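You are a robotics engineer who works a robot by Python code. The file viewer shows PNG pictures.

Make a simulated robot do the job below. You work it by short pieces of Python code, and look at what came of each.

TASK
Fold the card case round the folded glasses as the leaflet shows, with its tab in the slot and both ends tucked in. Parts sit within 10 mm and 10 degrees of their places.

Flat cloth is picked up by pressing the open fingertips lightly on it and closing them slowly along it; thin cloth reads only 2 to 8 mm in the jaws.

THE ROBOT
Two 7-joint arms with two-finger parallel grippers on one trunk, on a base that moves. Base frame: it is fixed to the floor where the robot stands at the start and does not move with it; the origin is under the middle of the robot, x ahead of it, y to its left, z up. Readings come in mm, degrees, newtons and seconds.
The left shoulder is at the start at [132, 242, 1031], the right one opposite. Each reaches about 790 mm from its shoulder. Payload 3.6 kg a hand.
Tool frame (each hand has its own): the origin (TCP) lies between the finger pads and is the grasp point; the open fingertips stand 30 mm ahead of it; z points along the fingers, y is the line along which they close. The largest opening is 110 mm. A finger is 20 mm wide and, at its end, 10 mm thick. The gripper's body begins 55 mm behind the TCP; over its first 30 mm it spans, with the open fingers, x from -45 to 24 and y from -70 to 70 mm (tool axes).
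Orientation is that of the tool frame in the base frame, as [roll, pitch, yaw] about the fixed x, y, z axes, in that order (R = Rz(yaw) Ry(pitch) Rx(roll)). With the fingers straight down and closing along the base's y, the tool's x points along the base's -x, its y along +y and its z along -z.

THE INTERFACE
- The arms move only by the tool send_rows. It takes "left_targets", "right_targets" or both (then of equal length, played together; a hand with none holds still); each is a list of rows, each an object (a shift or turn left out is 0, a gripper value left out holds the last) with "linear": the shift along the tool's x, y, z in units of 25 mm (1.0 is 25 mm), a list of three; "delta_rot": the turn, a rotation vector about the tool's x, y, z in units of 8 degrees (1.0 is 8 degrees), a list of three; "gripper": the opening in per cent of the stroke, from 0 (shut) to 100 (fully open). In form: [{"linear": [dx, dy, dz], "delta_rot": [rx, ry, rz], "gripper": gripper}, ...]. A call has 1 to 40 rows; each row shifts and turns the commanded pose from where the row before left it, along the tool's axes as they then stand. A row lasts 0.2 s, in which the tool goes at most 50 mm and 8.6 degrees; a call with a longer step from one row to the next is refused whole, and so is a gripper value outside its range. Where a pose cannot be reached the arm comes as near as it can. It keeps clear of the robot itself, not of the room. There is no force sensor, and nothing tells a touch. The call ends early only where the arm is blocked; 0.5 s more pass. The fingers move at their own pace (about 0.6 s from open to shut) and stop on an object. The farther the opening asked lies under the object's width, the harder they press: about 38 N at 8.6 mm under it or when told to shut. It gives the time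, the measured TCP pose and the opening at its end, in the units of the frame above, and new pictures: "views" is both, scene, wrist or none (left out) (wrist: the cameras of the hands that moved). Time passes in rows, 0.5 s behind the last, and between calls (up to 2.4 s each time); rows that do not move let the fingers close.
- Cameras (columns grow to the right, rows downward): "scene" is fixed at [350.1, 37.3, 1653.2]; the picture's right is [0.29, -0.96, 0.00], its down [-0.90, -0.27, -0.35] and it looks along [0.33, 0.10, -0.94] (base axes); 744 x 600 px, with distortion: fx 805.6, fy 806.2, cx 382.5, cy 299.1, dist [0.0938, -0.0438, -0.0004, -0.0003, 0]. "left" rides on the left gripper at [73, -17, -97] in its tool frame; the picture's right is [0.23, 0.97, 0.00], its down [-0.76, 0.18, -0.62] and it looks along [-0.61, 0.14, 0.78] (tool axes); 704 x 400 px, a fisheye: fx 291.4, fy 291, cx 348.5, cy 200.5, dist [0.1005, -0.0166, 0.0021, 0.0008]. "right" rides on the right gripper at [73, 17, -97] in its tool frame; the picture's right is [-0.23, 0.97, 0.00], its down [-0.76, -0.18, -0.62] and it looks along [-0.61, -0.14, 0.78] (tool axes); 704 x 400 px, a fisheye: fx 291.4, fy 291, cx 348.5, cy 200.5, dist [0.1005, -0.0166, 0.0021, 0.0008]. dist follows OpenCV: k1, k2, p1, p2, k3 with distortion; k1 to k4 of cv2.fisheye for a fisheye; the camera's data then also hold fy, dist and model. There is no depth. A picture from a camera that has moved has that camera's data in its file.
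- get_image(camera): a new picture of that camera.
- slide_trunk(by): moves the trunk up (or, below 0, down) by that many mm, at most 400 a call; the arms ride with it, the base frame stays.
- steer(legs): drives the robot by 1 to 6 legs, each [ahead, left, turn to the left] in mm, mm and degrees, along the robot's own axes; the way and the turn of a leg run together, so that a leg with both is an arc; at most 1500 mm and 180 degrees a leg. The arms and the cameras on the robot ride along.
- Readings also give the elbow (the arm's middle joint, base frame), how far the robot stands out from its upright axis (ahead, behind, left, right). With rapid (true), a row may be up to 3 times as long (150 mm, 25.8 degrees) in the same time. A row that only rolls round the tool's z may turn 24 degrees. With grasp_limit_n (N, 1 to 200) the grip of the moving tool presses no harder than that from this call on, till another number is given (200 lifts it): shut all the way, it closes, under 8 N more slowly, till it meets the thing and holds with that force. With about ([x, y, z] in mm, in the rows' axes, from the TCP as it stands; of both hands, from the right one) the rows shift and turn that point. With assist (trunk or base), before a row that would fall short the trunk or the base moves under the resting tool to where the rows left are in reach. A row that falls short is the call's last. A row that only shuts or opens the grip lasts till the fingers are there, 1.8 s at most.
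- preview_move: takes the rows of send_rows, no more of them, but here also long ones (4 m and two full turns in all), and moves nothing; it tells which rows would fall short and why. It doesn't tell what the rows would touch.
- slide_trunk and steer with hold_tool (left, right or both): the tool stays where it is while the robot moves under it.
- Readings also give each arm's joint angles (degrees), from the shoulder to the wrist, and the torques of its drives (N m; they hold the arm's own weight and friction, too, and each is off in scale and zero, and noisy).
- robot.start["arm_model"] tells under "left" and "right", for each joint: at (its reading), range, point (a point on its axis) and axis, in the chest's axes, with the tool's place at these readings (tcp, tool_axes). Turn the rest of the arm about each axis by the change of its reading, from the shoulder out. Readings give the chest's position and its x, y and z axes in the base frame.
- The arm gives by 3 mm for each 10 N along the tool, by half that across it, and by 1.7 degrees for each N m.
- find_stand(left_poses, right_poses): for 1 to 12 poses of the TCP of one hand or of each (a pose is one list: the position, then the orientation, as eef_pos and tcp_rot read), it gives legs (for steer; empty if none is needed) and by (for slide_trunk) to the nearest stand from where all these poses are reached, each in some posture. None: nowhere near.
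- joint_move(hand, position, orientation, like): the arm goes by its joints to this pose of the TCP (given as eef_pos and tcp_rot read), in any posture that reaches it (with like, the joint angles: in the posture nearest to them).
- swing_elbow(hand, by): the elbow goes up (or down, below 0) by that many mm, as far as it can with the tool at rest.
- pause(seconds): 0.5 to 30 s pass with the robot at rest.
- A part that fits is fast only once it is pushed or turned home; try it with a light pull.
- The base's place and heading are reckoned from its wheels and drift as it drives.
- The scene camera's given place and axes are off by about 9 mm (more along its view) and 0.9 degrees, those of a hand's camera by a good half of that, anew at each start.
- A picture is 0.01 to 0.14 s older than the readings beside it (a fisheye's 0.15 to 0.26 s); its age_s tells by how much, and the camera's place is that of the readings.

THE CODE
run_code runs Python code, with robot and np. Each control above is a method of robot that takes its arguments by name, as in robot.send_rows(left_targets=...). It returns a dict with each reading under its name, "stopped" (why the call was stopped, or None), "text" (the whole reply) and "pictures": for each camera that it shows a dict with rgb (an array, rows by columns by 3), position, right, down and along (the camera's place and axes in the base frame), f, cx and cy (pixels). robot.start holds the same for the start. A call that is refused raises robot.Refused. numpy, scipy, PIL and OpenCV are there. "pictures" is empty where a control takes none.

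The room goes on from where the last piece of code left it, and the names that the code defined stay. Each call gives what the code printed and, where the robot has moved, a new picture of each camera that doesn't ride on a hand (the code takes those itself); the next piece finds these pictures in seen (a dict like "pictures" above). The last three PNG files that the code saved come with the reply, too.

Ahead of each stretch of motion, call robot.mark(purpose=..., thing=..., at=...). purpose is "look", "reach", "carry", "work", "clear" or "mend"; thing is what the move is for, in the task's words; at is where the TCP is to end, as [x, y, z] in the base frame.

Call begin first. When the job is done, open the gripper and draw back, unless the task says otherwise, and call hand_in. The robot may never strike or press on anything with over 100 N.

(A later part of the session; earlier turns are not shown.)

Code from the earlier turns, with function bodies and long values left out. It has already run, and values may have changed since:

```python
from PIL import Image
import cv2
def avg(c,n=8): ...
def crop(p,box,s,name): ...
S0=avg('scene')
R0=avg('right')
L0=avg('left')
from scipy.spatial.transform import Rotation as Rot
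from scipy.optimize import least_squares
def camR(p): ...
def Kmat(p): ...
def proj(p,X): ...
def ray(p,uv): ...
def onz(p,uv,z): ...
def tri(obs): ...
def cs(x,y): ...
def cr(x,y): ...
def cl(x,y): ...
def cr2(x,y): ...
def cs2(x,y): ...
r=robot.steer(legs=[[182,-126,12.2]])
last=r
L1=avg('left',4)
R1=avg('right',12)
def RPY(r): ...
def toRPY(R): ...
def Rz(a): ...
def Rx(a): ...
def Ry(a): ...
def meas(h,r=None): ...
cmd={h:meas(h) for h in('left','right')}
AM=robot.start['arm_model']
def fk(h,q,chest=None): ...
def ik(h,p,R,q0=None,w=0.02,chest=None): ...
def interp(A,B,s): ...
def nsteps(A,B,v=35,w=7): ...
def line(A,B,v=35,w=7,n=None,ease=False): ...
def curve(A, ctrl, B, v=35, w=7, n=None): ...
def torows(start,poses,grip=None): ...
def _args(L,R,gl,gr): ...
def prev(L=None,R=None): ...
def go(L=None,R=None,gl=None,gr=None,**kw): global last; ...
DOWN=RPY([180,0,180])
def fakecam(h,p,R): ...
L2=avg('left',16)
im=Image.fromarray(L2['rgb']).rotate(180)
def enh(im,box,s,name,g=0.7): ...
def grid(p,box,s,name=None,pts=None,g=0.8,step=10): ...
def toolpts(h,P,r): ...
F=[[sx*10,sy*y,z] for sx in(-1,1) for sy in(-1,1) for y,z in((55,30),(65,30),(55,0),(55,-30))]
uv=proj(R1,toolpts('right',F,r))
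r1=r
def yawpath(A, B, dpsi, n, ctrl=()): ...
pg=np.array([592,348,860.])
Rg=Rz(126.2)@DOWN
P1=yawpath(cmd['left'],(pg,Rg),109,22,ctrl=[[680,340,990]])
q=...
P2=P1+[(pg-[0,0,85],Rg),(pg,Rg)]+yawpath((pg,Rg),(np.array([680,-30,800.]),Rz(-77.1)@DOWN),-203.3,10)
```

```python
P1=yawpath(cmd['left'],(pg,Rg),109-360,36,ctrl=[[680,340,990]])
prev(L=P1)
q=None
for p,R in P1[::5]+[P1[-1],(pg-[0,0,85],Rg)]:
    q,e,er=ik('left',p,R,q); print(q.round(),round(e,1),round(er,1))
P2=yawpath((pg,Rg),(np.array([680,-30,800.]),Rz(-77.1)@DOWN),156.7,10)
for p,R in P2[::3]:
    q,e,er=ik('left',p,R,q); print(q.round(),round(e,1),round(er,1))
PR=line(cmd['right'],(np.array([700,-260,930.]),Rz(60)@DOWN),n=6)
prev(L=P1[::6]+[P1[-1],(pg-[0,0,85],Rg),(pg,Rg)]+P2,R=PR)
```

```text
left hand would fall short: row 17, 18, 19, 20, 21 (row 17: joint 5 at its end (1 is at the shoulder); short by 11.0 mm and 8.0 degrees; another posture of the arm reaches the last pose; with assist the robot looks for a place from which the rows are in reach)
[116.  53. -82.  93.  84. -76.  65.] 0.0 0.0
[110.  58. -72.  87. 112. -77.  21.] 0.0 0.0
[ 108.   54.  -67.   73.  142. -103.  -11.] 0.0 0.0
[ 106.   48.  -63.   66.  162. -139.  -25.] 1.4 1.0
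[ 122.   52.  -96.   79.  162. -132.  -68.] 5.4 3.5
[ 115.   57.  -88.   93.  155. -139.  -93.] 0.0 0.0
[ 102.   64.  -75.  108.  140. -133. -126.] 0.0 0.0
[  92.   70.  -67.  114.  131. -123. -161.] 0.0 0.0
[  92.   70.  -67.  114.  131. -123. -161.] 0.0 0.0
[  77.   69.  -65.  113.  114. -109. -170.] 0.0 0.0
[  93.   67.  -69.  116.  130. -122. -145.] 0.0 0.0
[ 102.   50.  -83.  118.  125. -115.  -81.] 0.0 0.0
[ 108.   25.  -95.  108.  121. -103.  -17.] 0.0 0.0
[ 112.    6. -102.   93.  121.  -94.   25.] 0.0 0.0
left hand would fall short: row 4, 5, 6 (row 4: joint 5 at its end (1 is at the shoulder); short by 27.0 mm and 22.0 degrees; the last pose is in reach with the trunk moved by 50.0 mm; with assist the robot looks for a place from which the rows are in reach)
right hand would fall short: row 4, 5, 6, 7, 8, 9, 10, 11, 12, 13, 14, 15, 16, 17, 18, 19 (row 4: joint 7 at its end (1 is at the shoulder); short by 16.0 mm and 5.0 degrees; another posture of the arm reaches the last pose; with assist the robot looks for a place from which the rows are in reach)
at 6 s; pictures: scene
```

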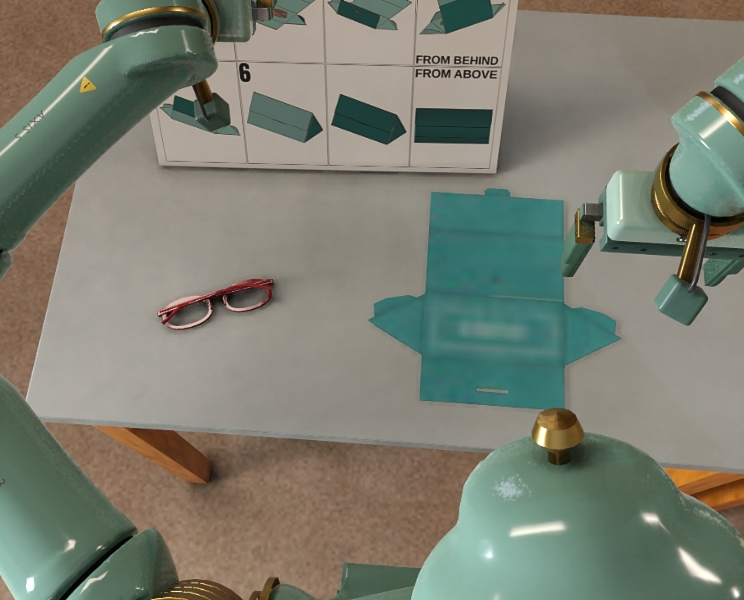

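```python
def rollpath(A,B,droll,n,ctrl=()):
    # droll: extra roll about the tool's own z
    P=curve((A[0],np.eye(3)),ctrl,(B[0],np.eye(3)),n=n)
    ss=np.arange(1,n+1)/n; s2=0.85*ss+0.15*(0.5-0.5*np.cos(np.pi*ss))
    B0=(B[0],B[1]@Rz(-droll))
    return [(p,interp(A,B0,s)[1]@Rz(droll*s)) for (p,_),s in zip(P,s2)]
def iks(h,p,R,n=30,seed=0):
    rg=np.array(AM[h]['range']); g=np.random.default_rng(seed); out=[]
    for i in range(n):
        q0=np.r_[g.uniform(60,150),g.uniform(10,70),g.uniform(-120,-50),g.uniform(60,130),g.uniform(-150,150,3)]
        q,e,er=ik(h,p,R,q0,w=0.005)
        if e<0.5 and er<0.3: out.append((np.minimum(q-rg[:,0],rg[:,1]-q).min(),q))
    out.sort(key=lambda x:-x[0]); return out
def chk(h,P,step=1,q=None):
    for p,R in P[::step]+[P[-1]]:
        q,e,er=ik(h,p,R,q); print(q.round(),round(e,1),round(er,1))
    return q
P1=rollpath(cmd['left'],(pg,Rg),251,35,ctrl=[[680,340,990]])
print(max(np.degrees(Rot.from_matrix(a[1].T@b[1]).magnitude()) for a,b in zip(P1[:-1],P1[1:])))
prev(L=P1+[(pg-[0,0,85],Rg)])
pr=np.array([725,-190,890.]); Rr=Rz(72.2)@DOWN
for m,q in iks('right',pr,Rr)[:12]: print(round(m),q.round())
```

```text
7.944280238730593
every row is in reach
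29 [ 133.   46. -112.  115.  134.  -96.   35.]
29 [ 136.   45. -115.  115.  134.  -93.   33.]
29 [ 103.   47.  -74.  115. -134.  128.  143.]
29 [ 111.   48.  -84.  115.  135. -119.   48.]
28 [ 108.   48.  -81.  115.  136. -122.   50.]
28 [ 108.   47.  -80.  115.  136. -122.   51.]
25 [ 108.   48.  -81.  115. -128.  122.  147.]
23 [ 112.   48.  -85.  115. -124.  118.  149.]
22 [  95.   45.  -64.  115.  142. -139.   62.]
22 [  95.   45.  -64.  115.  142. -140.   63.]
22 [ 115.   48.  -90.  115. -121.  114.  150.]
19 [ 121.   48.  -97.  115. -115.  108.  153.]
at 6 s; pictures: scene
```

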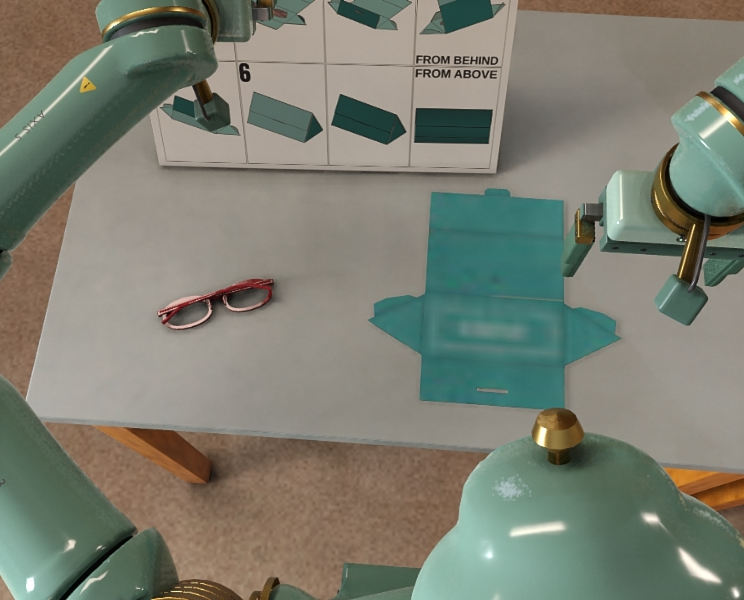

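```python
shots={}
def shot(h,name,n=6):
    p=avg(h,n); 
    if h!='scene': p['tcp']=meas(h); p['cmd']=cmd[h]; p['hand']=h; p['w']=last[h+'_gripper_width']; p['q']=last[h+'_joint angles']
    shots[name]=p; return p
for nm,p,h,rr in [('L0',L0,'left',robot.start),('R0',R0,'right',robot.start),('L1',L1,'left',r1),('R1',R1,'right',r1),('L2',L2,'left',last)]:
    p['tcp']=meas(h,rr); p['hand']=h; shots[nm]=p
shots['S0']=S0
pg=np.array([629,296,850.])
P1=rollpath(cmd['left'],(pg,Rg),251,33,ctrl=[[680,320,980]])
print(max(np.degrees(Rot.from_matrix(a[1].T@b[1]).magnitude()) for a,b in zip(P1[:-1],P1[1:])))
robot.mark(purpose='reach',thing='glasses',at=[629,296,778])
go(L=P1,gl=70)
L3=shot('left','L3'); grid(L3,(0,0,704,400),2,'a.png',step=20);
```

```text
8.425641736124712
left at [628.  297.2 851.1] err [-1.   1.2  1.1] [ 0.1 -0.1 -0.3] w 70.1 q [101.1, 60.7, -79.1, 112.1, 127.9, -117.5, -156.5] tq [12.59, 0.88, 6.37, 0.61, 0.11, 0.06, 0.09]
t 13.5 chest [304.9, -81.5, 1037.8]
at 14 s; pictures: scene, a.png
```

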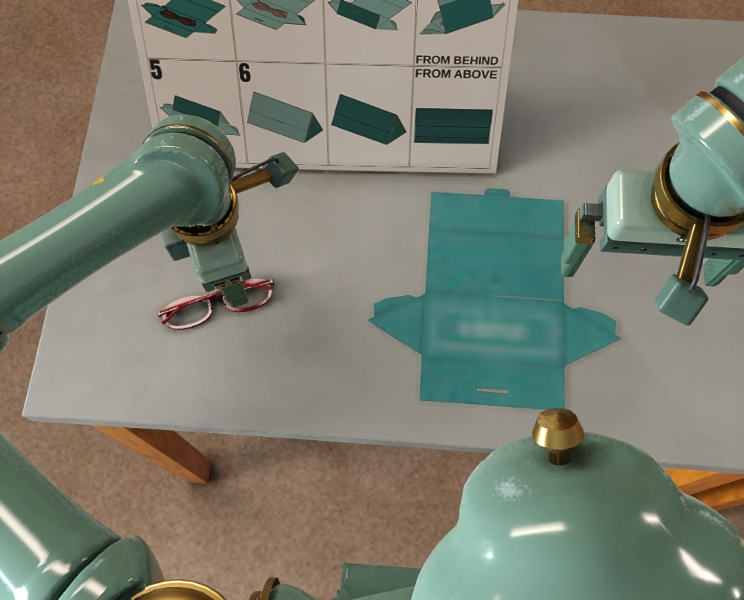

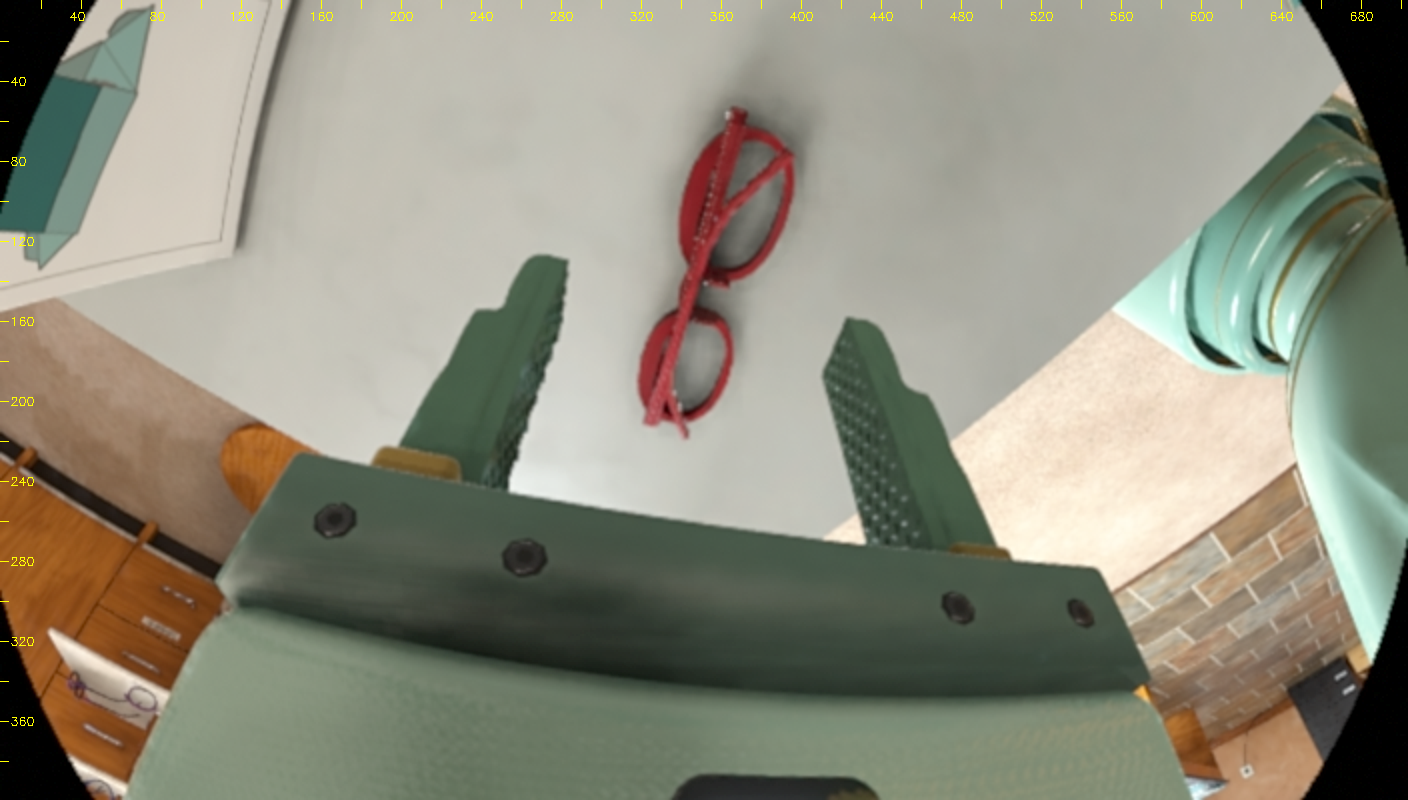

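```python
pr=np.array([728,-135,870.]); Rr=Rz(72.2)@DOWN
q,e,er=ik('right',pr,Rr,[125,45,-103,112,130,-102,38]); print(q,e)
q0=np.array(last['right_joint angles'])
for s in np.linspace(0,1,9): print(fk('right',q0+(q-q0)*s)[0].round())
robot.mark(purpose='reach',thing='right ear of the card case',at=pr.tolist())
last=robot.joint_move(hand='right',position=pr.tolist(),orientation=toRPY(Rr).tolist(),like=q.tolist())
print(last['text']); cmd['right']=(pr,Rr)
R2=shot('right','R2'); grid(R2,(0,0,704,400),2,'a.png',step=20);
```

```text
[ 122.80737461   37.05236455 -102.88605687  109.44954543  130.14645871
  -99.16362008   41.64139319] 0.000831364740351607
[ 669.  -99. 1033.]
[ 625.  -39. 1034.]
[ 602.   19. 1074.]
[ 631.   62. 1123.]
[ 705.   75. 1137.]
[ 783.   55. 1092.]
[ 818.    5. 1003.]
[792. -63. 916.]
[ 728. -135.  870.]
t: 18.5
left_eef_pos: [627.8, 295.8, 852.3]
left_tcp_rot: [-179.9, -0.1, -54.0]
left_gripper_width: 70.1
left_joint angles: [102.3, 60.9, -80.7, 112.1, 127.8, -116.5, -156.9]
left_joint torques: [11.6, -0.04, 6.18, 0.2, -0.03, 0.15, 0.01]
left_elbow: [381.7, 448.4, 1019.4]
right_eef_pos: [727.9, -135.9, 869.1]
right_tcp_rot: [179.8, 0.2, -108.1]
right_gripper_width: 109.9
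right_joint angles: [123.5, 37.3, -103.6, 109.7, 130.3, -98.2, 41.3]
right_joint torques: [14.38, -1.94, 4.5, -2.32, 0.17, -0.05, -0.17]
right_elbow: [667.3, -418.1, 1094.4]
trunk travel left (down, up): [-150.0, 613.0]
robot x, y, heading: [193.8, -104.8, 13.1]
stands out: [581.0, 281.0, 569.0, 475.0]
chest position: [304.1, -81.4, 1037.5]
chest axes: [[0.9259, 0.2133, -0.3119], [-0.2245, 0.9745, 0.0], [0.304, 0.07, 0.9501]]
at 18 s; pictures: scene, a.png
```

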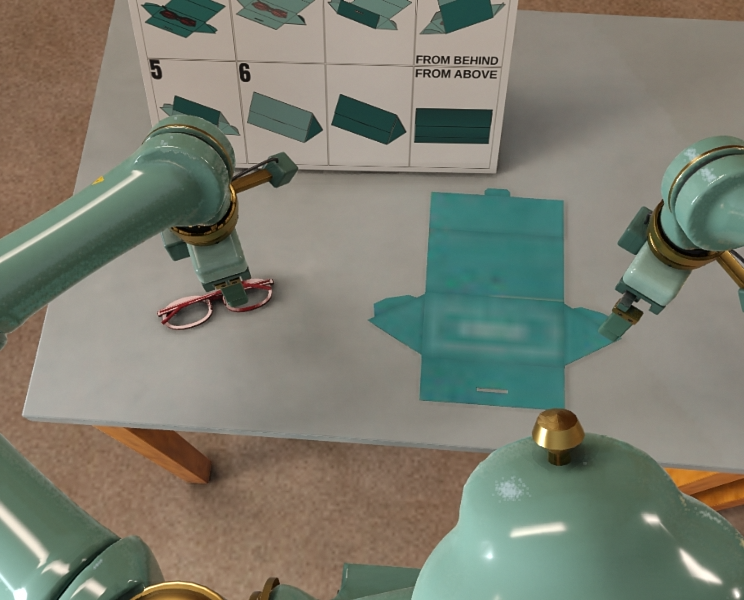

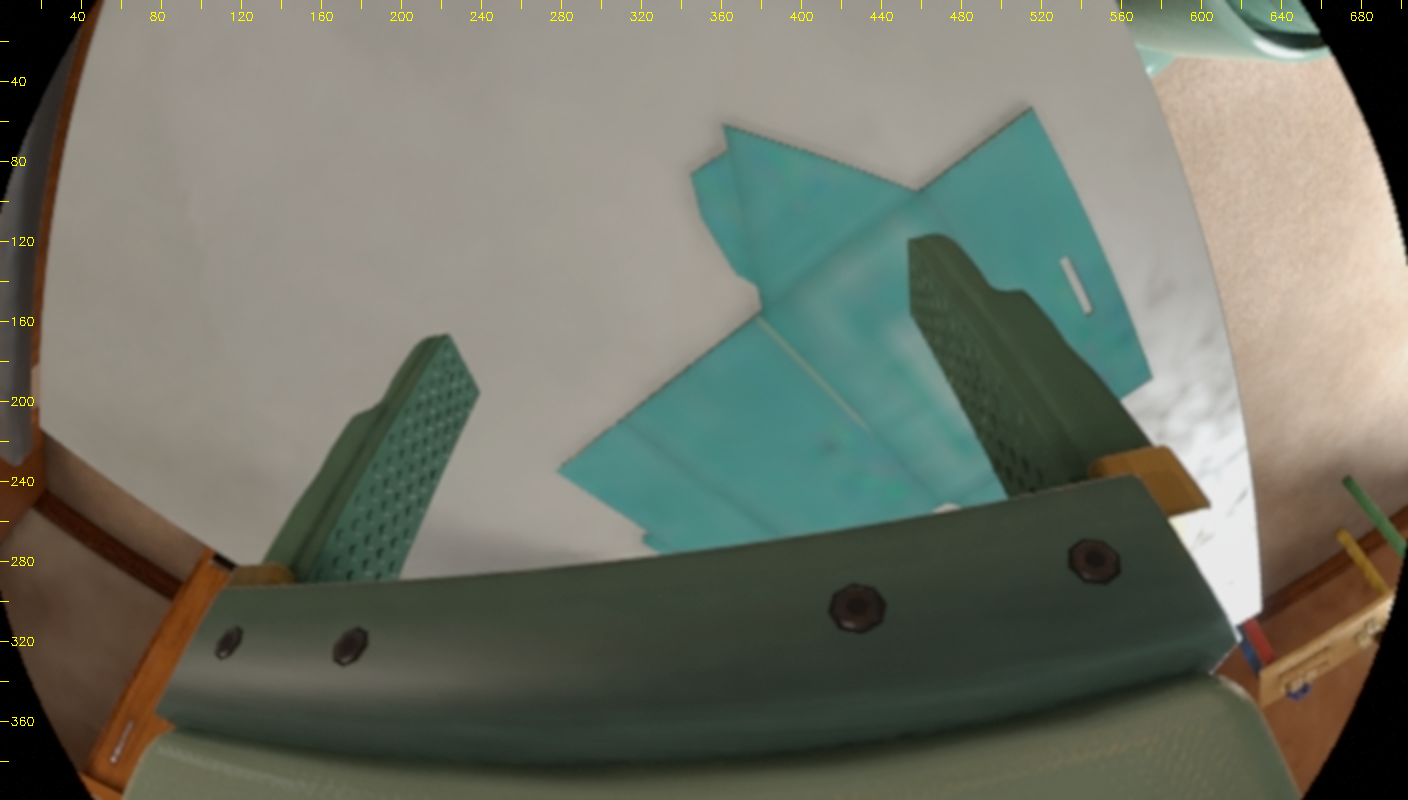

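```python
R2=shot('right','R2',12)
crop(R2,(330,45,590,210),6,'a.png')
crop(R2,(265,140,495,290),6,'b.png')
crop(L3,(300,40,420,230),6,'c.png')
```

```text
at 18 s; pictures: a.png, b.png, c.png
```

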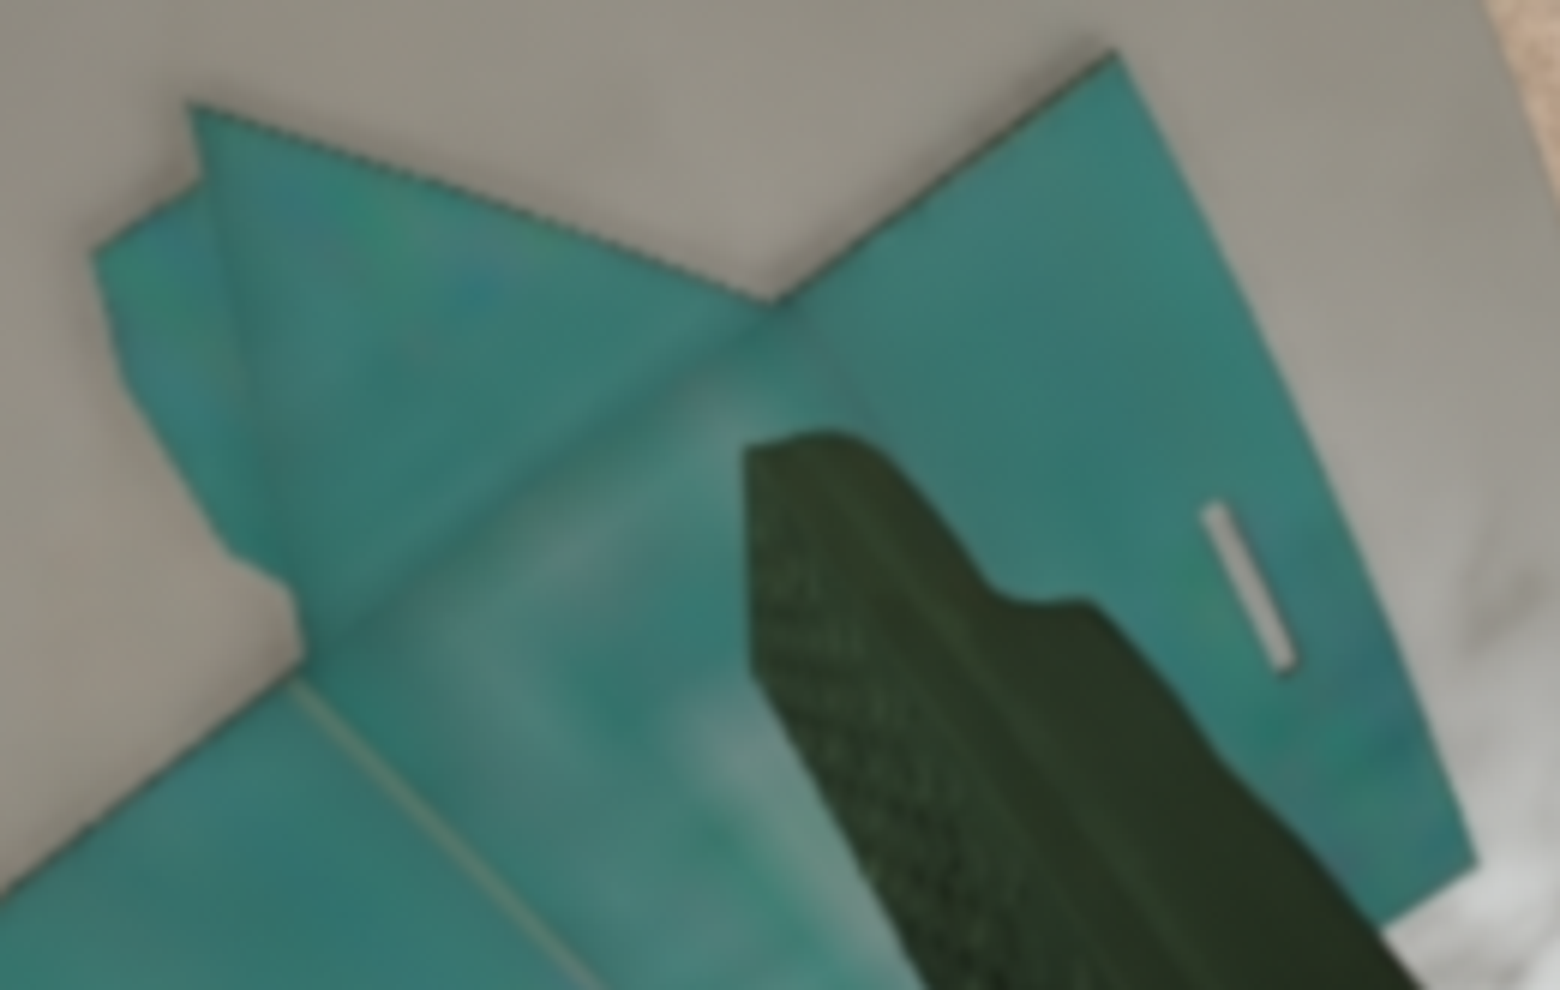

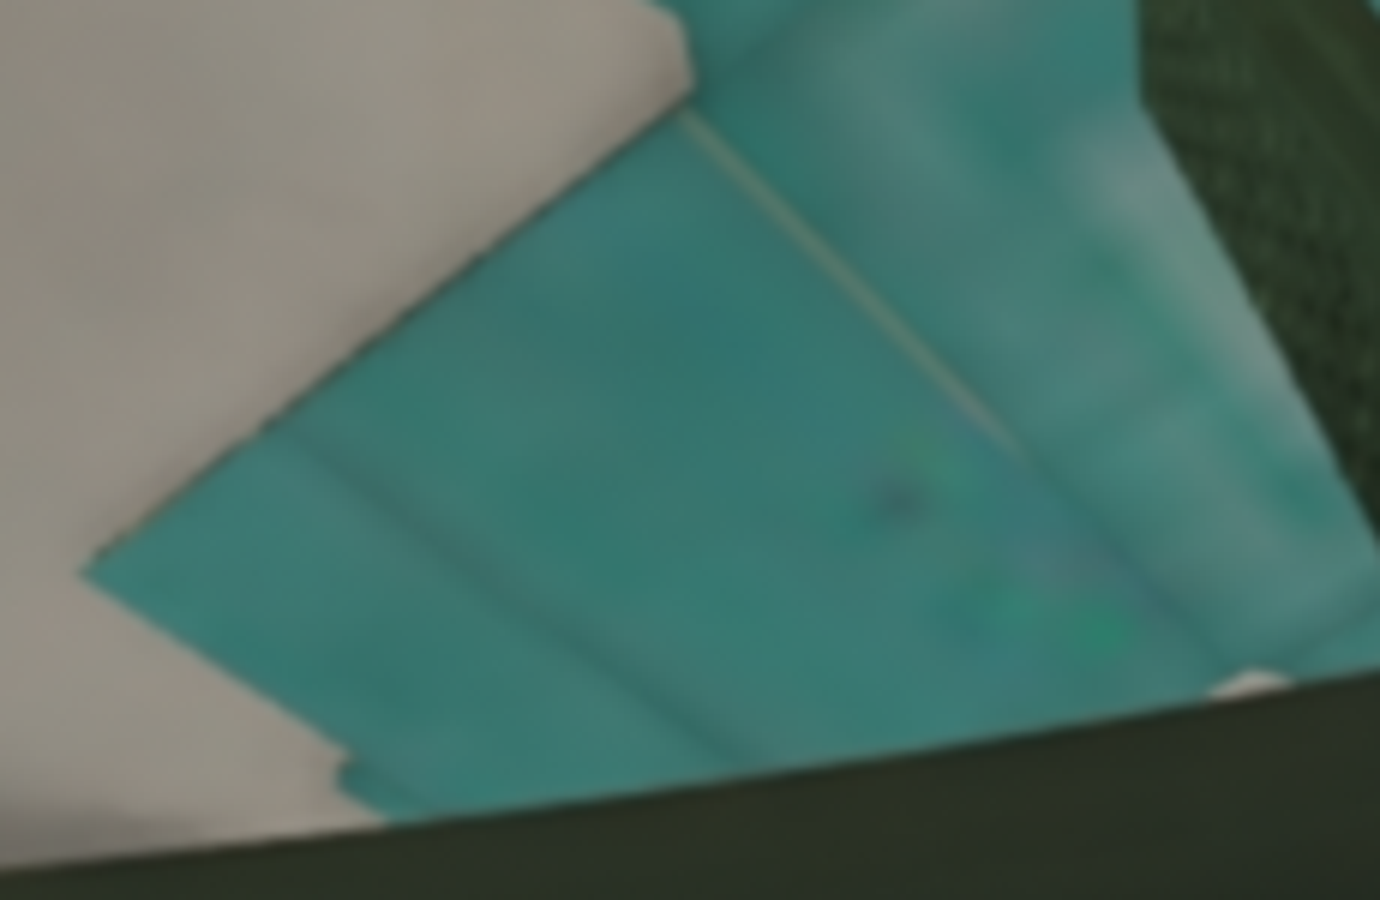

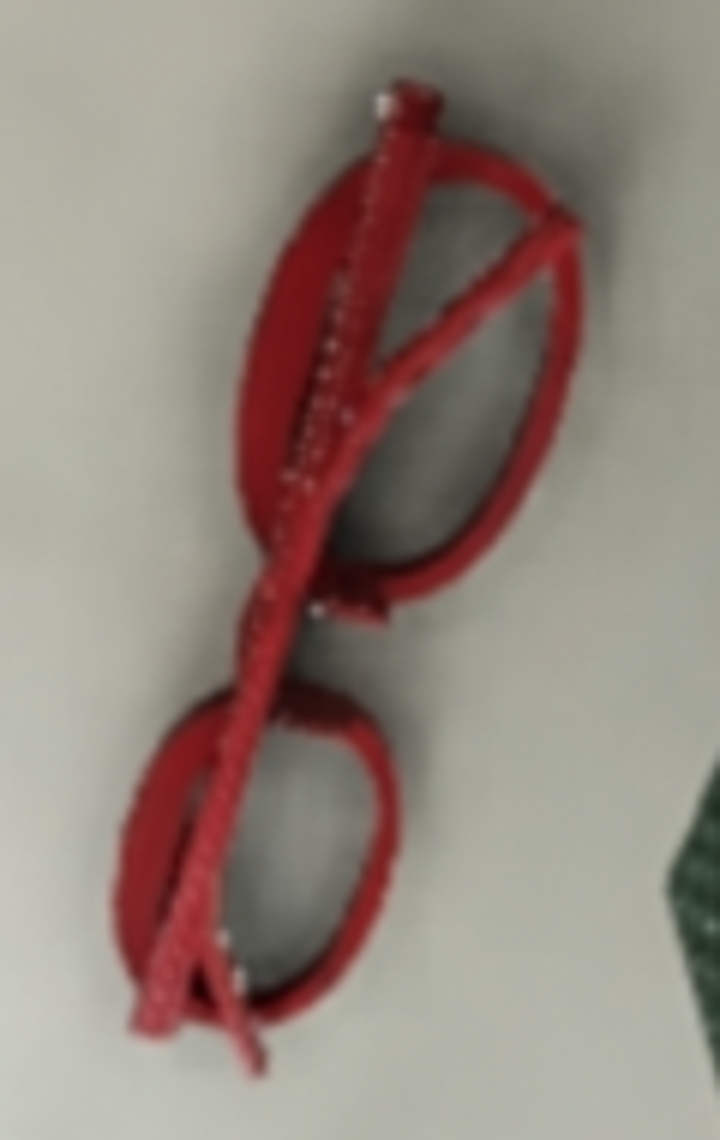

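```python
Image.fromarray(np.hstack([grid(L3,(0,0,150,160),6),grid(S0,(140,50,260,210),6)])).save('a.png')
Image.fromarray(np.hstack([grid(L3,(255,115,305,175),10),grid(L3,(400,145,450,205),10)])).save('b.png')
Image.fromarray(np.hstack([grid(R1,(565,135,685,245),6),grid(L1,(330,120,450,230),6)])).save('c.png')
```

```text
at 18 s; pictures: a.png, b.png, c.png
```

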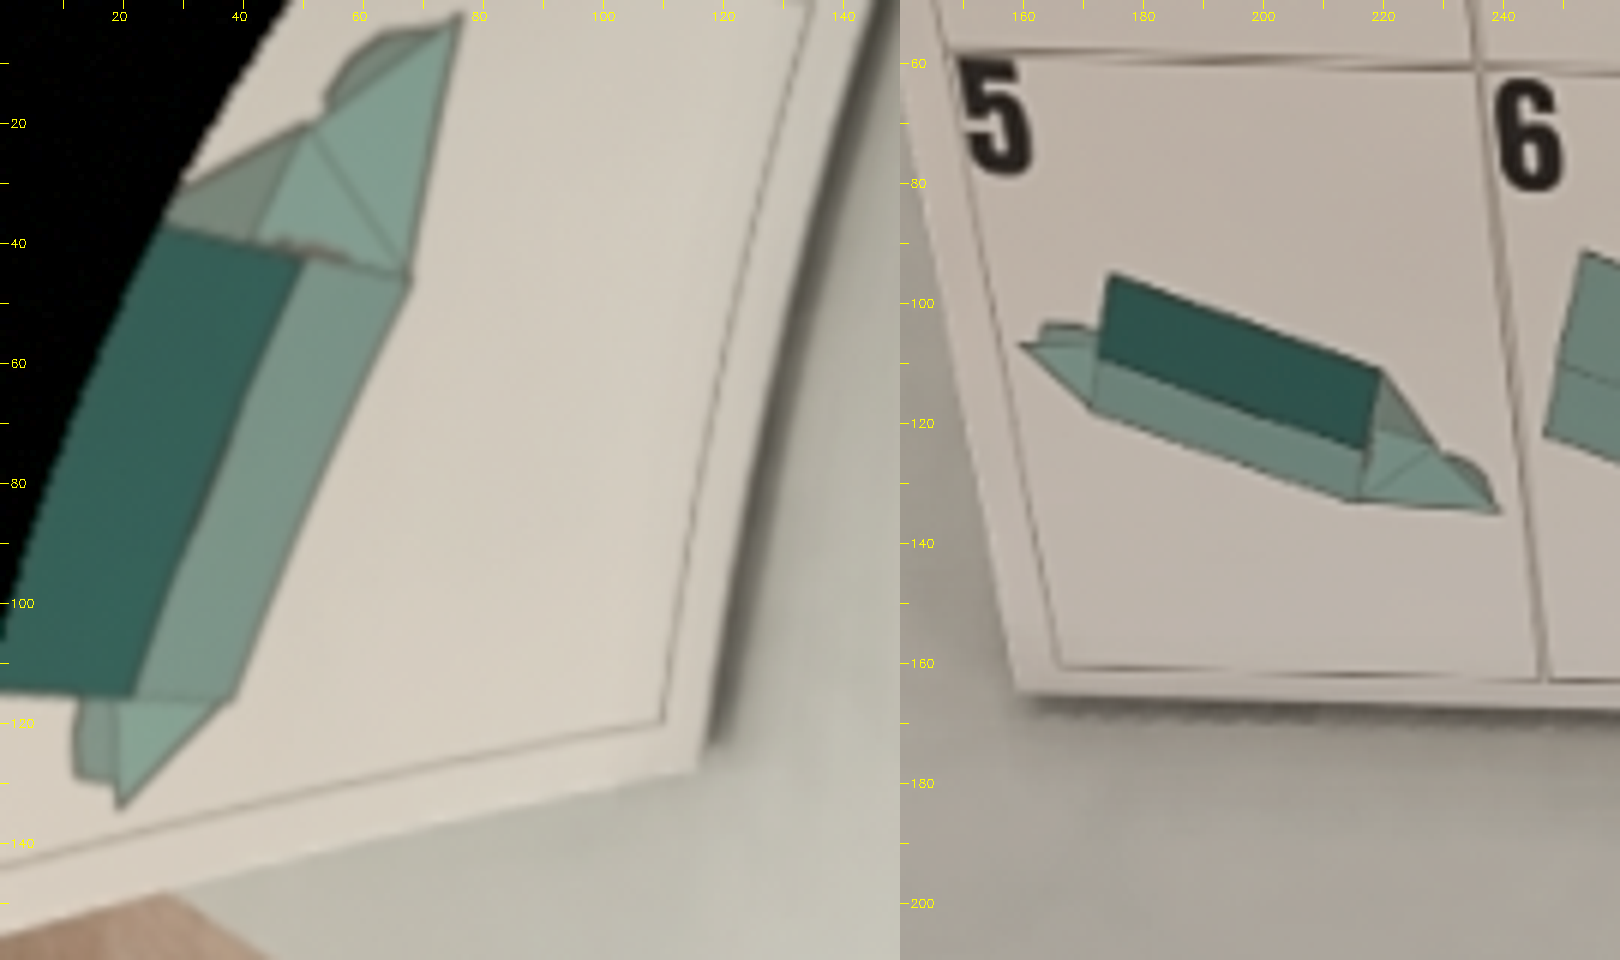

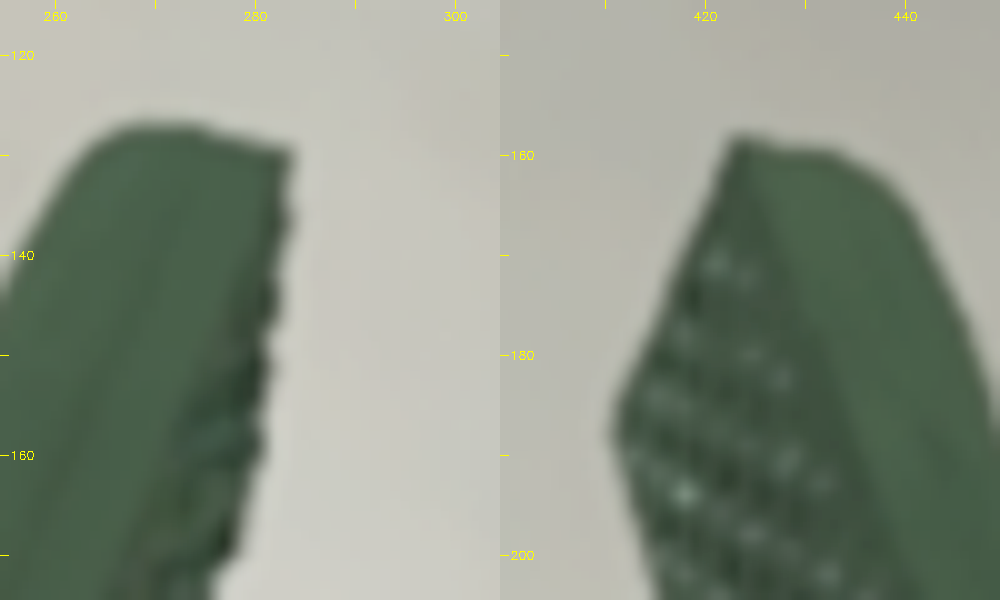

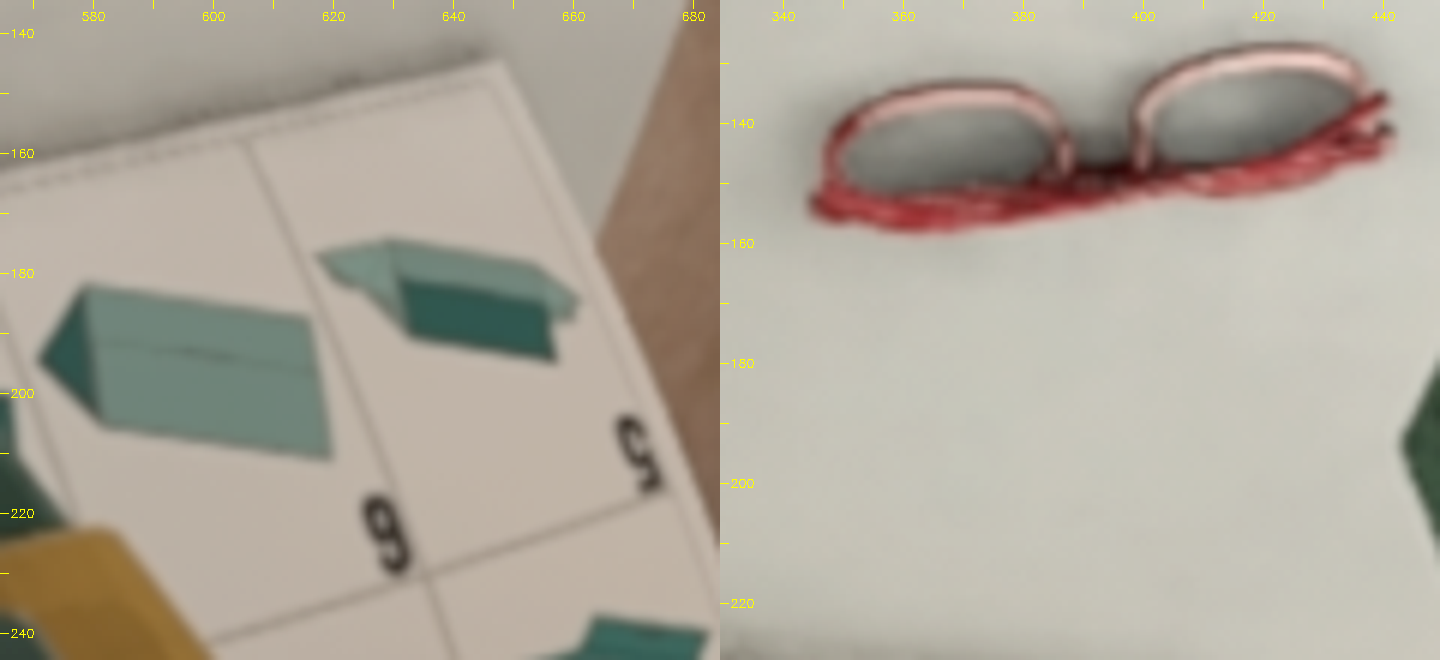

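```python
def C(ox,oy,s): return lambda x,y: np.array([ox+x/s-.5,oy+y/s-.5])
OB={}
def add(shotn,f,**kw):
    for k,v in kw.items(): OB.setdefault(k,{})[shotn]=f(*v)
add('S0',cs,FR=(1024,1180),FL=(298,1127),slotR=(740,1084),slotL=(585,1073),tipR=(1310,817),tipL=(38,724),lidR=(1018,127),lidL=(357,85),bFR=(1024,953),bBR=(1021,643),bFL=(306,897),bBL=(327,597),earR=(1281,732),earL=(68,644),tabR=(751,108),tabL=(624,102))
add('R0',cr,FR=(153,317),FL=(806,63),slotR=(428,279),slotL=(568,226),tipR=(65,667),tipL=(1113,292),lidR=(477,968),bFR=(236,483),bBR=(340,688))
add('L0',cl,FR=(112,108),slotR=(345,162),slotL=(477,156),tipR=(66,407),tipL=(1073,415),bFR=(192,292),bBL=(855,528),earL=(1068,482))
add('R1',C(295,0,6),tipR=(63,504),bFR=(326,258),bBR=(403,603),lidR=(505,1106),tipL=(1413,284),bFL=(1128,131),bBL=(1140,480),tabR=(759,1063),tabL=(879,1044),earL=(1387,378),earR=(110,587))
add('L1',C(75,15,6),FR=(212,73),FL=(880,127),slotR=(455,164),slotL=(596,176),tipR=(52,433),tipL=(1146,583),bFR=(233,300),bBR=(277,598),lidR=(368,1023),bFL=(870,370),earL=(1116,664))
add('R2',C(330,45,6),tipR=(186,100),earR=(90,256),bFR=(771,303),FR=(1116,47),FL=(1479,864),slotR=(1211,504),slotL=(1290,673),bBR=(306,658))
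add('R2',C(265,140,6),lidR=(79,572),tabR=(356,756),bBL=(1255,668))
# leaflet
add('S0',cs2,p1FL=(90,132),p1FR=(337,228),p1tR=(515,200),p1lR=(575,37),p1tL=(66,32),p2FL=(637,83),p2FR=(878,179),p2tR=(1058,149),p5tL=(178,645),p5rL=(271,571),p5tR=(661,814),p5lR=(525,752),g0=(222,967),g1=(704,979),g2=(637,368),g3=(108,352))
add('S0',C(320,0,6),p3lR=(552,14),p3tL=(47,14),p3bL=(103,80),p3uR=(360,93))
def rot(f): return lambda x,y: np.array([703,399])-f(x,y)
add('L2',rot(C(208,295,10)),p1FL=(65,383),p1FR=(523,795),p1tR=(1022,853),p1lR=(1350,462),p1tL=(146,135))
add('L2',rot(C(350,308,10)),p2FL=(57,491),p2FR=(655,867),p2tR=(1178,845))
add('L2',rot(C(495,310,7)),p3lR=(831,369),p3tL=(83,339),p3bL=(165,467),p3uR=(569,508))
add('L3',C(0,0,6),p5tR=(461,10),p5tL=(118,811),p5lR=(305,259),g0=(663,721))
add('R1',C(565,135,6),p5tR=(315,255),p5tL=(582,299),p5rL=(558,364),p5lR=(399,277),g0=(487,80),g1=(242,140),g2=(424,576),g3=(668,496))
add('R0',cr2,g0=(497,93),g1=(258,202),g2=(428,582),g3=(672,468),p5tR=(327,302),p5tL=(583,296),p5rL=(558,360))
cg=C(300,40,6); cgs=C(145,260,9)
add('L3',cg,gTipR=(578,222),gTipL=(260,1075)); add('S0',cgs,gTipR=(1135,252),gTipL=(155,570))
# finger corners: (hand,sx,sy,width,uv)
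FO=[('left',1,-1,110,(244.2,122.5)),('left',-1,-1,110,(243,155.5)),('left',1,1,110,(456.8,165.6)),('left',-1,1,110,(442.8,193.3)),
('left',1,-1,70,(283.8,129.3)),('left',1,1,70,(422.7,157.7)),('left',-1,1,70,(410.5,187.3)),
('right',1,-1,110,(223.8,166)),('right',-1,-1,110,(239.5,196)),('right',1,1,110,(453.4,119)),('right',-1,1,110,(454.8,156.5))]
def rv(v): return Rot.from_rotvec(np.radians(v)).as_matrix()
NOM={}
for h,p in(('left',L0),('right',R0)):
    sgn=1 if h=='left' else -1
    Rm=np.array([[0.2275*sgn,0.9738,0],[-0.7625,0.178*sgn,-0.622],[-0.606,0.1415*sgn,0.783]]).T
    U,_,Vt=np.linalg.svd(Rm); NOM[h]=(np.array([73,-17.*sgn,-97]),U@Vt)
def mkcam(base,pos,R):
    c=dict(base); c['position']=pos; c['right'],c['down'],c['along']=R.T; return c
def tcp_from_pic(p):
    t,Rm=NOM[p['hand']]; R=camR(p)@Rm.T; return p['position']-R@t,R
for n_,p in shots.items():
    if 'hand' in p:
        a,b=tcp_from_pic(p); print(n_,(a-p['tcp'][0]).round(1),np.degrees(Rot.from_matrix(b@p['tcp'][1].T).as_rotvec()).round(2), (a-p['cmd'][0]).round(1) if 'cmd' in p else '')
def runBA(OB,FO,verbose=True):
    names=[k for k in OB if len(OB[k])>=2]; sh=sorted({s for k in names for s in OB[k] if not s.startswith('S')})
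    def avgpose(p):
        a=tcp_from_pic(p); return interp(a,p['tcp'],0.5)
    base={s:avgpose(shots[s]) for s in sh}
    X0=np.array([tri([(shots[s],uv) for s,uv in OB[k].items()])[0] for k in names])
    def unpack(x):
        sc=x[:6]; M={'left':x[6:12],'right':x[12:18]}; od=x[18:21]; fg=x[21:23]; d=x[23:23+6*len(sh)].reshape(-1,6); X=x[23+6*len(sh):].reshape(-1,3)
        O=Rz(od[2]); c0=np.array([600,0,0.]); T=lambda p,R:(c0+O@(p-c0)+[od[0],od[1],0],O@R)
        mount={h:(NOM[h][0]+M[h][:3],rv(M[h][3:])@NOM[h][1]) for h in M}
        cams={'S':mkcam(S0,*T(S0['position']+sc[:3],rv(sc[3:])@camR(S0)))}
        for s,dd in zip(sh,d):
            p,R=base[s]; p=p+dd[:3]; R=rv(dd[3:])@R
            if s in('L0','R0'): p,R=T(p,R)
            t,Rm=mount[shots[s]['hand']]; cams[s]=mkcam(shots[s],p+R@t,R@Rm)
        return sc,M,od,fg,d,X,mount,cams
    def f(x):
        sc,M,od,fg,d,X,mount,cams=unpack(x); r=[sc[:3]/8,sc[3:]/0.8,od/[5,5,0.7],fg/0.5,(d/[.8,.8,.8,.12,.12,.12]).ravel()]
        for h in M: r+=[M[h][:3]/5,M[h][3:]/0.5]
        for h,sx,sy,w,uv in FO:
            c=mkcam(L0,*mount[h]); r.append((proj(c,[sx*(10+fg[0]),sy*w/2,30+fg[1]])[0]-uv)/0.6)
        for s in ['S']+sh:
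            ii=[(i,uv) for i,k in enumerate(names) for s2,uv in OB[k].items() if s2==s or (s=='S' and s2[0]=='S')]
            r.append(((proj(cams[s],X[[i for i,_ in ii]])-np.array([u for _,u in ii]))/0.5).ravel())
        return np.concatenate(r)
    s=least_squares(f,np.r_[np.zeros(23+6*len(sh)),X0.ravel()],loss='soft_l1',f_scale=2)
    sc,M,od,fg,d,X,mount,cams=unpack(s.x)
    cov=np.linalg.inv(s.jac.T@s.jac); sd=np.sqrt(np.diag(cov))
    if verbose:
        np.set_printoptions(suppress=True,precision=2,linewidth=160)
        print('rms',np.sqrt(np.mean(s.fun**2)),'scene',sc,'odo',od,'finger',fg); print(M, sd[6:18]); print(dict(zip(sh,d.round(2).tolist())))
        for i,k in enumerate(names): print(k,X[i].round(1),sd[23+6*len(sh)+3*i:][:3].round(1),max(np.abs(proj(cams['S' if s2[0]=='S' else s2],X[i])[0]-uv).max() for s2,uv in OB[k].items()).round(1))
    return dict(zip(names,X)),mount,cams
PT,MOUNT,CAMS=runBA(OB,FO)
```

```text
L0 [1.3 1.4 1.6] [ 0.   -0.05 -0.16] 
R0 [-0.8 -1.2  3.6] [-0.08  0.02  0.  ] 
L1 [0.5 1.5 2.4] [-0.04 -0.13  0.01] 
R1 [-0.7 -0.6  1.3] [-0.   -0.01  0.06] 
L2 [0.8 0.6 2. ] [-0.02 -0.02 -0.04] 
L3 [ 0.2 -1.1  1.6] [0.1  0.04 0.13] [-0.8  0.1  2.7]
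R2 [ 0.9 -1.   1.1] [ 0.01 -0.08  0.08] [ 0.8 -1.9  0.2]
rms 0.4982155924693105 scene [ 4.5   2.08  1.09 -0.58  0.26 -0.27] odo [-1.25  3.57  0.1 ] finger [-0.47 -0.52]
{'left': array([-0.11, -1.14, -1.05, -0.03, -0.07,  0.3 ]), 'right': array([-7.82,  4.64,  9.16,  0.43,  0.33, -0.35])} [0.45 0.44 0.64 0.14 0.17 0.1  0.42 0.42 0.68 0.13 0.17 0.11]
{'L0': [0.38, 0.05, 0.39, -0.03, -0.09, 0.02], 'L1': [-0.61, 0.74, 0.18, 0.06, 0.05, -0.04], 'L2': [-0.85, -0.95, -0.88, -0.01, 0.05, -0.04], 'L3': [0.46, -0.03, 0.04, -0.02, -0.02, 0.05], 'R0': [-0.46, 0.02, 0.27, 0.03, 0.01, 0.05], 'R1': [0.09, -0.53, 0.16, 0.01, 0.02, -0.12], 'R2': [0.96, 0.63, -0.27, -0.01, -0.09, 0.05]}
FR [ 600.7 -106.1  748.7] [0.8 0.7 1.3] 0.3
FL [564.8  54.8 748.5] [0.7 0.7 1.4] 0.5
slotR [603.5 -39.2 749.4] [0.7 0.7 1.3] 0.5
slotL [595.8  -4.4 749.1] [0.7 0.7 1.3] 0.4
tipR [ 704.6 -151.1  748. ] [0.8 0.7 1.6] 0.4
tipL [639.4 139.4 748.7] [0.8 0.7 1.5] 0.6
lidR [861.3 -47.5 747.6] [1.2 0.7 1.6] 0.3
bFR [652.9 -94.7 748.5] [0.7 0.7 1.3] 0.4
bBR [727.5 -77.7 747.9] [0.8 0.7 1.5] 0.4
bFL [616.9  67.2 748.3] [0.8 0.7 1.7] 0.7
bBL [690.6  83.7 748. ] [0.7 0.7 1.4] 0.3
earR [ 723.5 -140.9  748.7] [0.9 0.7 2. ] 0.4
earL [660.9 138.8 748.5] [0.9 0.7 1.6] 0.4
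tabR [847.3  17.6 747.5] [1.1 0.8 1.7] 0.1
tabL [839.1  48.2 749.3] [1.9 0.9 3.2] 0.3
p1FL [846.5 458.1 909.6] [1.6 1.7 1.8] 0.1
p1FR [849.7 414.6 896.5] [2.  1.7 2.3] 0.0
p1tR [861.9 383.4 901.9] [2.1 1.4 2.1] 0.1
p1lR [880.3 373.5 927.9] [1.7 1.1 1.5] 0.1
p1tL [854.4 460.4 926.6] [1.6 1.6 1.6] 0.3
p2FL [879.8 362.6 920.5] [1.8 1.1 1.6] 0.1
p2FR [883.1 319.4 907. ] [1.7 0.9 1.6] 0.1
p2tR [895.4 288.1 912.3] [1.5 0.8 1.5] 0.0
p5tL [798.  445.9 821.4] [1.2 1.6 1.6] 0.6
p5rL [811.8 429.  834. ] [1.4 1.6 2. ] 0.4
p5tR [806.1 353.1 792. ] [1.4 1.3 2. ] 0.7
p5lR [805.4 380.4 802.7] [1.4 1.4 1.9] 0.3
g0 [761.9 439.3 758.8] [1.1 1.7 2.1] 0.3
g1 [790.6 344.6 756.5] [1.3 1.4 2.2] 0.4
g2 [853.5 361.6 872.4] [1.4 1.3 1.7] 0.2
g3 [825.5 455.8 874.8] [1.5 1.7 1.9] 1.0
p3lR [939.7 180.8 935.7] [1.4 0.8 1.4] 0.1
p3tL [913.9 268.  934.2] [1.5 0.8 1.3] 0.1
p3bL [911.  257.  924.3] [1.4 0.8 1.4] 0.1
p3uR [923.5 211.9 922.6] [1.4 0.8 1.4] 0.0
gTipR [634.6 256.5 777.5] [0.7 0.7 1.7] 0.8
gTipL [561.9 363.7 762.7] [0.8 1.  1.5] 0.1
at 18 s; pictures: none, as the robot has not moved
```

```python
def cal(p):
    if 'hand' not in p:
        c=dict(CAMS['S']); c['rgb']=p['rgb']; return c
    a,R=interp(tcp_from_pic(p),p['tcp'],0.5); t,Rm=MOUNT[p['hand']]; return mkcam(p,a+R@t,R@Rm)
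def ortho(c,org,yaw,z,ra,rl,s=5,name=None,g=0.8,step=10):
    # picture: up = ahead (a), left = l
    a=np.arange(ra[1],ra[0],-1/s); l=np.arange(rl[1],rl[0],-1/s); Lg,Ag=np.meshgrid(l,a)
    X=np.c_[Ag.ravel(),Lg.ravel(),np.zeros(Ag.size)]@Rz(yaw).T+[org[0],org[1],z]
    uv=proj(c,X).astype(np.float32).reshape(len(a),len(l),2)
    im=cv2.remap(c['rgb'],uv[...,0],uv[...,1],cv2.INTER_CUBIC); im=(255*(im/255.)**g).astype(np.uint8); ov=im.copy()
    for v in range(int(np.ceil(ra[0]/step))*step,int(ra[1])+1,step):
        Y=int(round((ra[1]-v)*s)); cv2.line(ov,(0,Y),(im.shape[1],Y),(255,255,0),1)
    for v in range(int(np.ceil(rl[0]/step))*step,int(rl[1])+1,step):
        Xp=int(round((rl[1]-v)*s)); cv2.line(ov,(Xp,0),(Xp,im.shape[0]),(255,255,0),1)
    im=cv2.addWeighted(im,0.78,ov,0.22,0)
    for v in range(int(np.ceil(ra[0]/step))*step,int(ra[1])+1,step): cv2.putText(im,str(v),(0,int((ra[1]-v)*s)+4),0,0.38,(0,0,255),1)
    for v in range(int(np.ceil(rl[0]/step))*step,int(rl[1])+1,step): cv2.putText(im,str(v),(int((rl[1]-v)*s)-9,10),0,0.38,(0,0,255),1)
    if name: Image.fromarray(im).save(name)
    return im
Image.fromarray(np.vstack([ortho(CAMS[k],(605,315),36.2,751,(-35,40),(-85,85),6) for k in('L3','S','L1')])).save('a.png')
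e=(PT['lidR']-PT['FR'])[:2]; e2=(PT['tipL']-PT['tipR'])[:2]; print(np.degrees(np.arctan2(e[1],e[0])),np.degrees(np.arctan2(e2[1],e2[0]))-90)
CO=(PT['tipL']+PT['tipR'])[:2]/2; CY=12.65; print(CO)
for k in list(PT)[:15]: print(k,(Rz(-CY)@(PT[k]-[*CO,748.3])).round(1))
ortho(CAMS['S'],CO,CY,748.3,(-100,190),(-160,160),4.5,'b.png');
ortho(CAMS['R2'],CO,CY,748.3,(-100,190),(-160,90),5,'c.png');
```

```text
12.689933468410652 12.642971726035967
[672.03  -5.85]
FR [-91.5 -82.2   0.4]
FL [-91.3  82.7   0.2]
slotR [-74.2 -17.5   1.1]
slotL [-74.   18.1   0.8]
tipR [  -0.  -148.9   -0.3]
tipL [  0.  148.9   0.4]
lidR [175.6 -82.   -0.7]
bFR [-38.1 -82.5   0.2]
bBR [ 38.4 -82.2  -0.4]
bFL [-37.8  83.3   0. ]
bBL [37.7 83.3 -0.3]
earR [  20.7 -143.     0.4]
earL [ 20.8 143.5   0.2]
tabR [176.2 -15.5  -0.8]
tabL [174.8  16.2   1. ]
at 18 s; pictures: a.png, b.png, c.png
```

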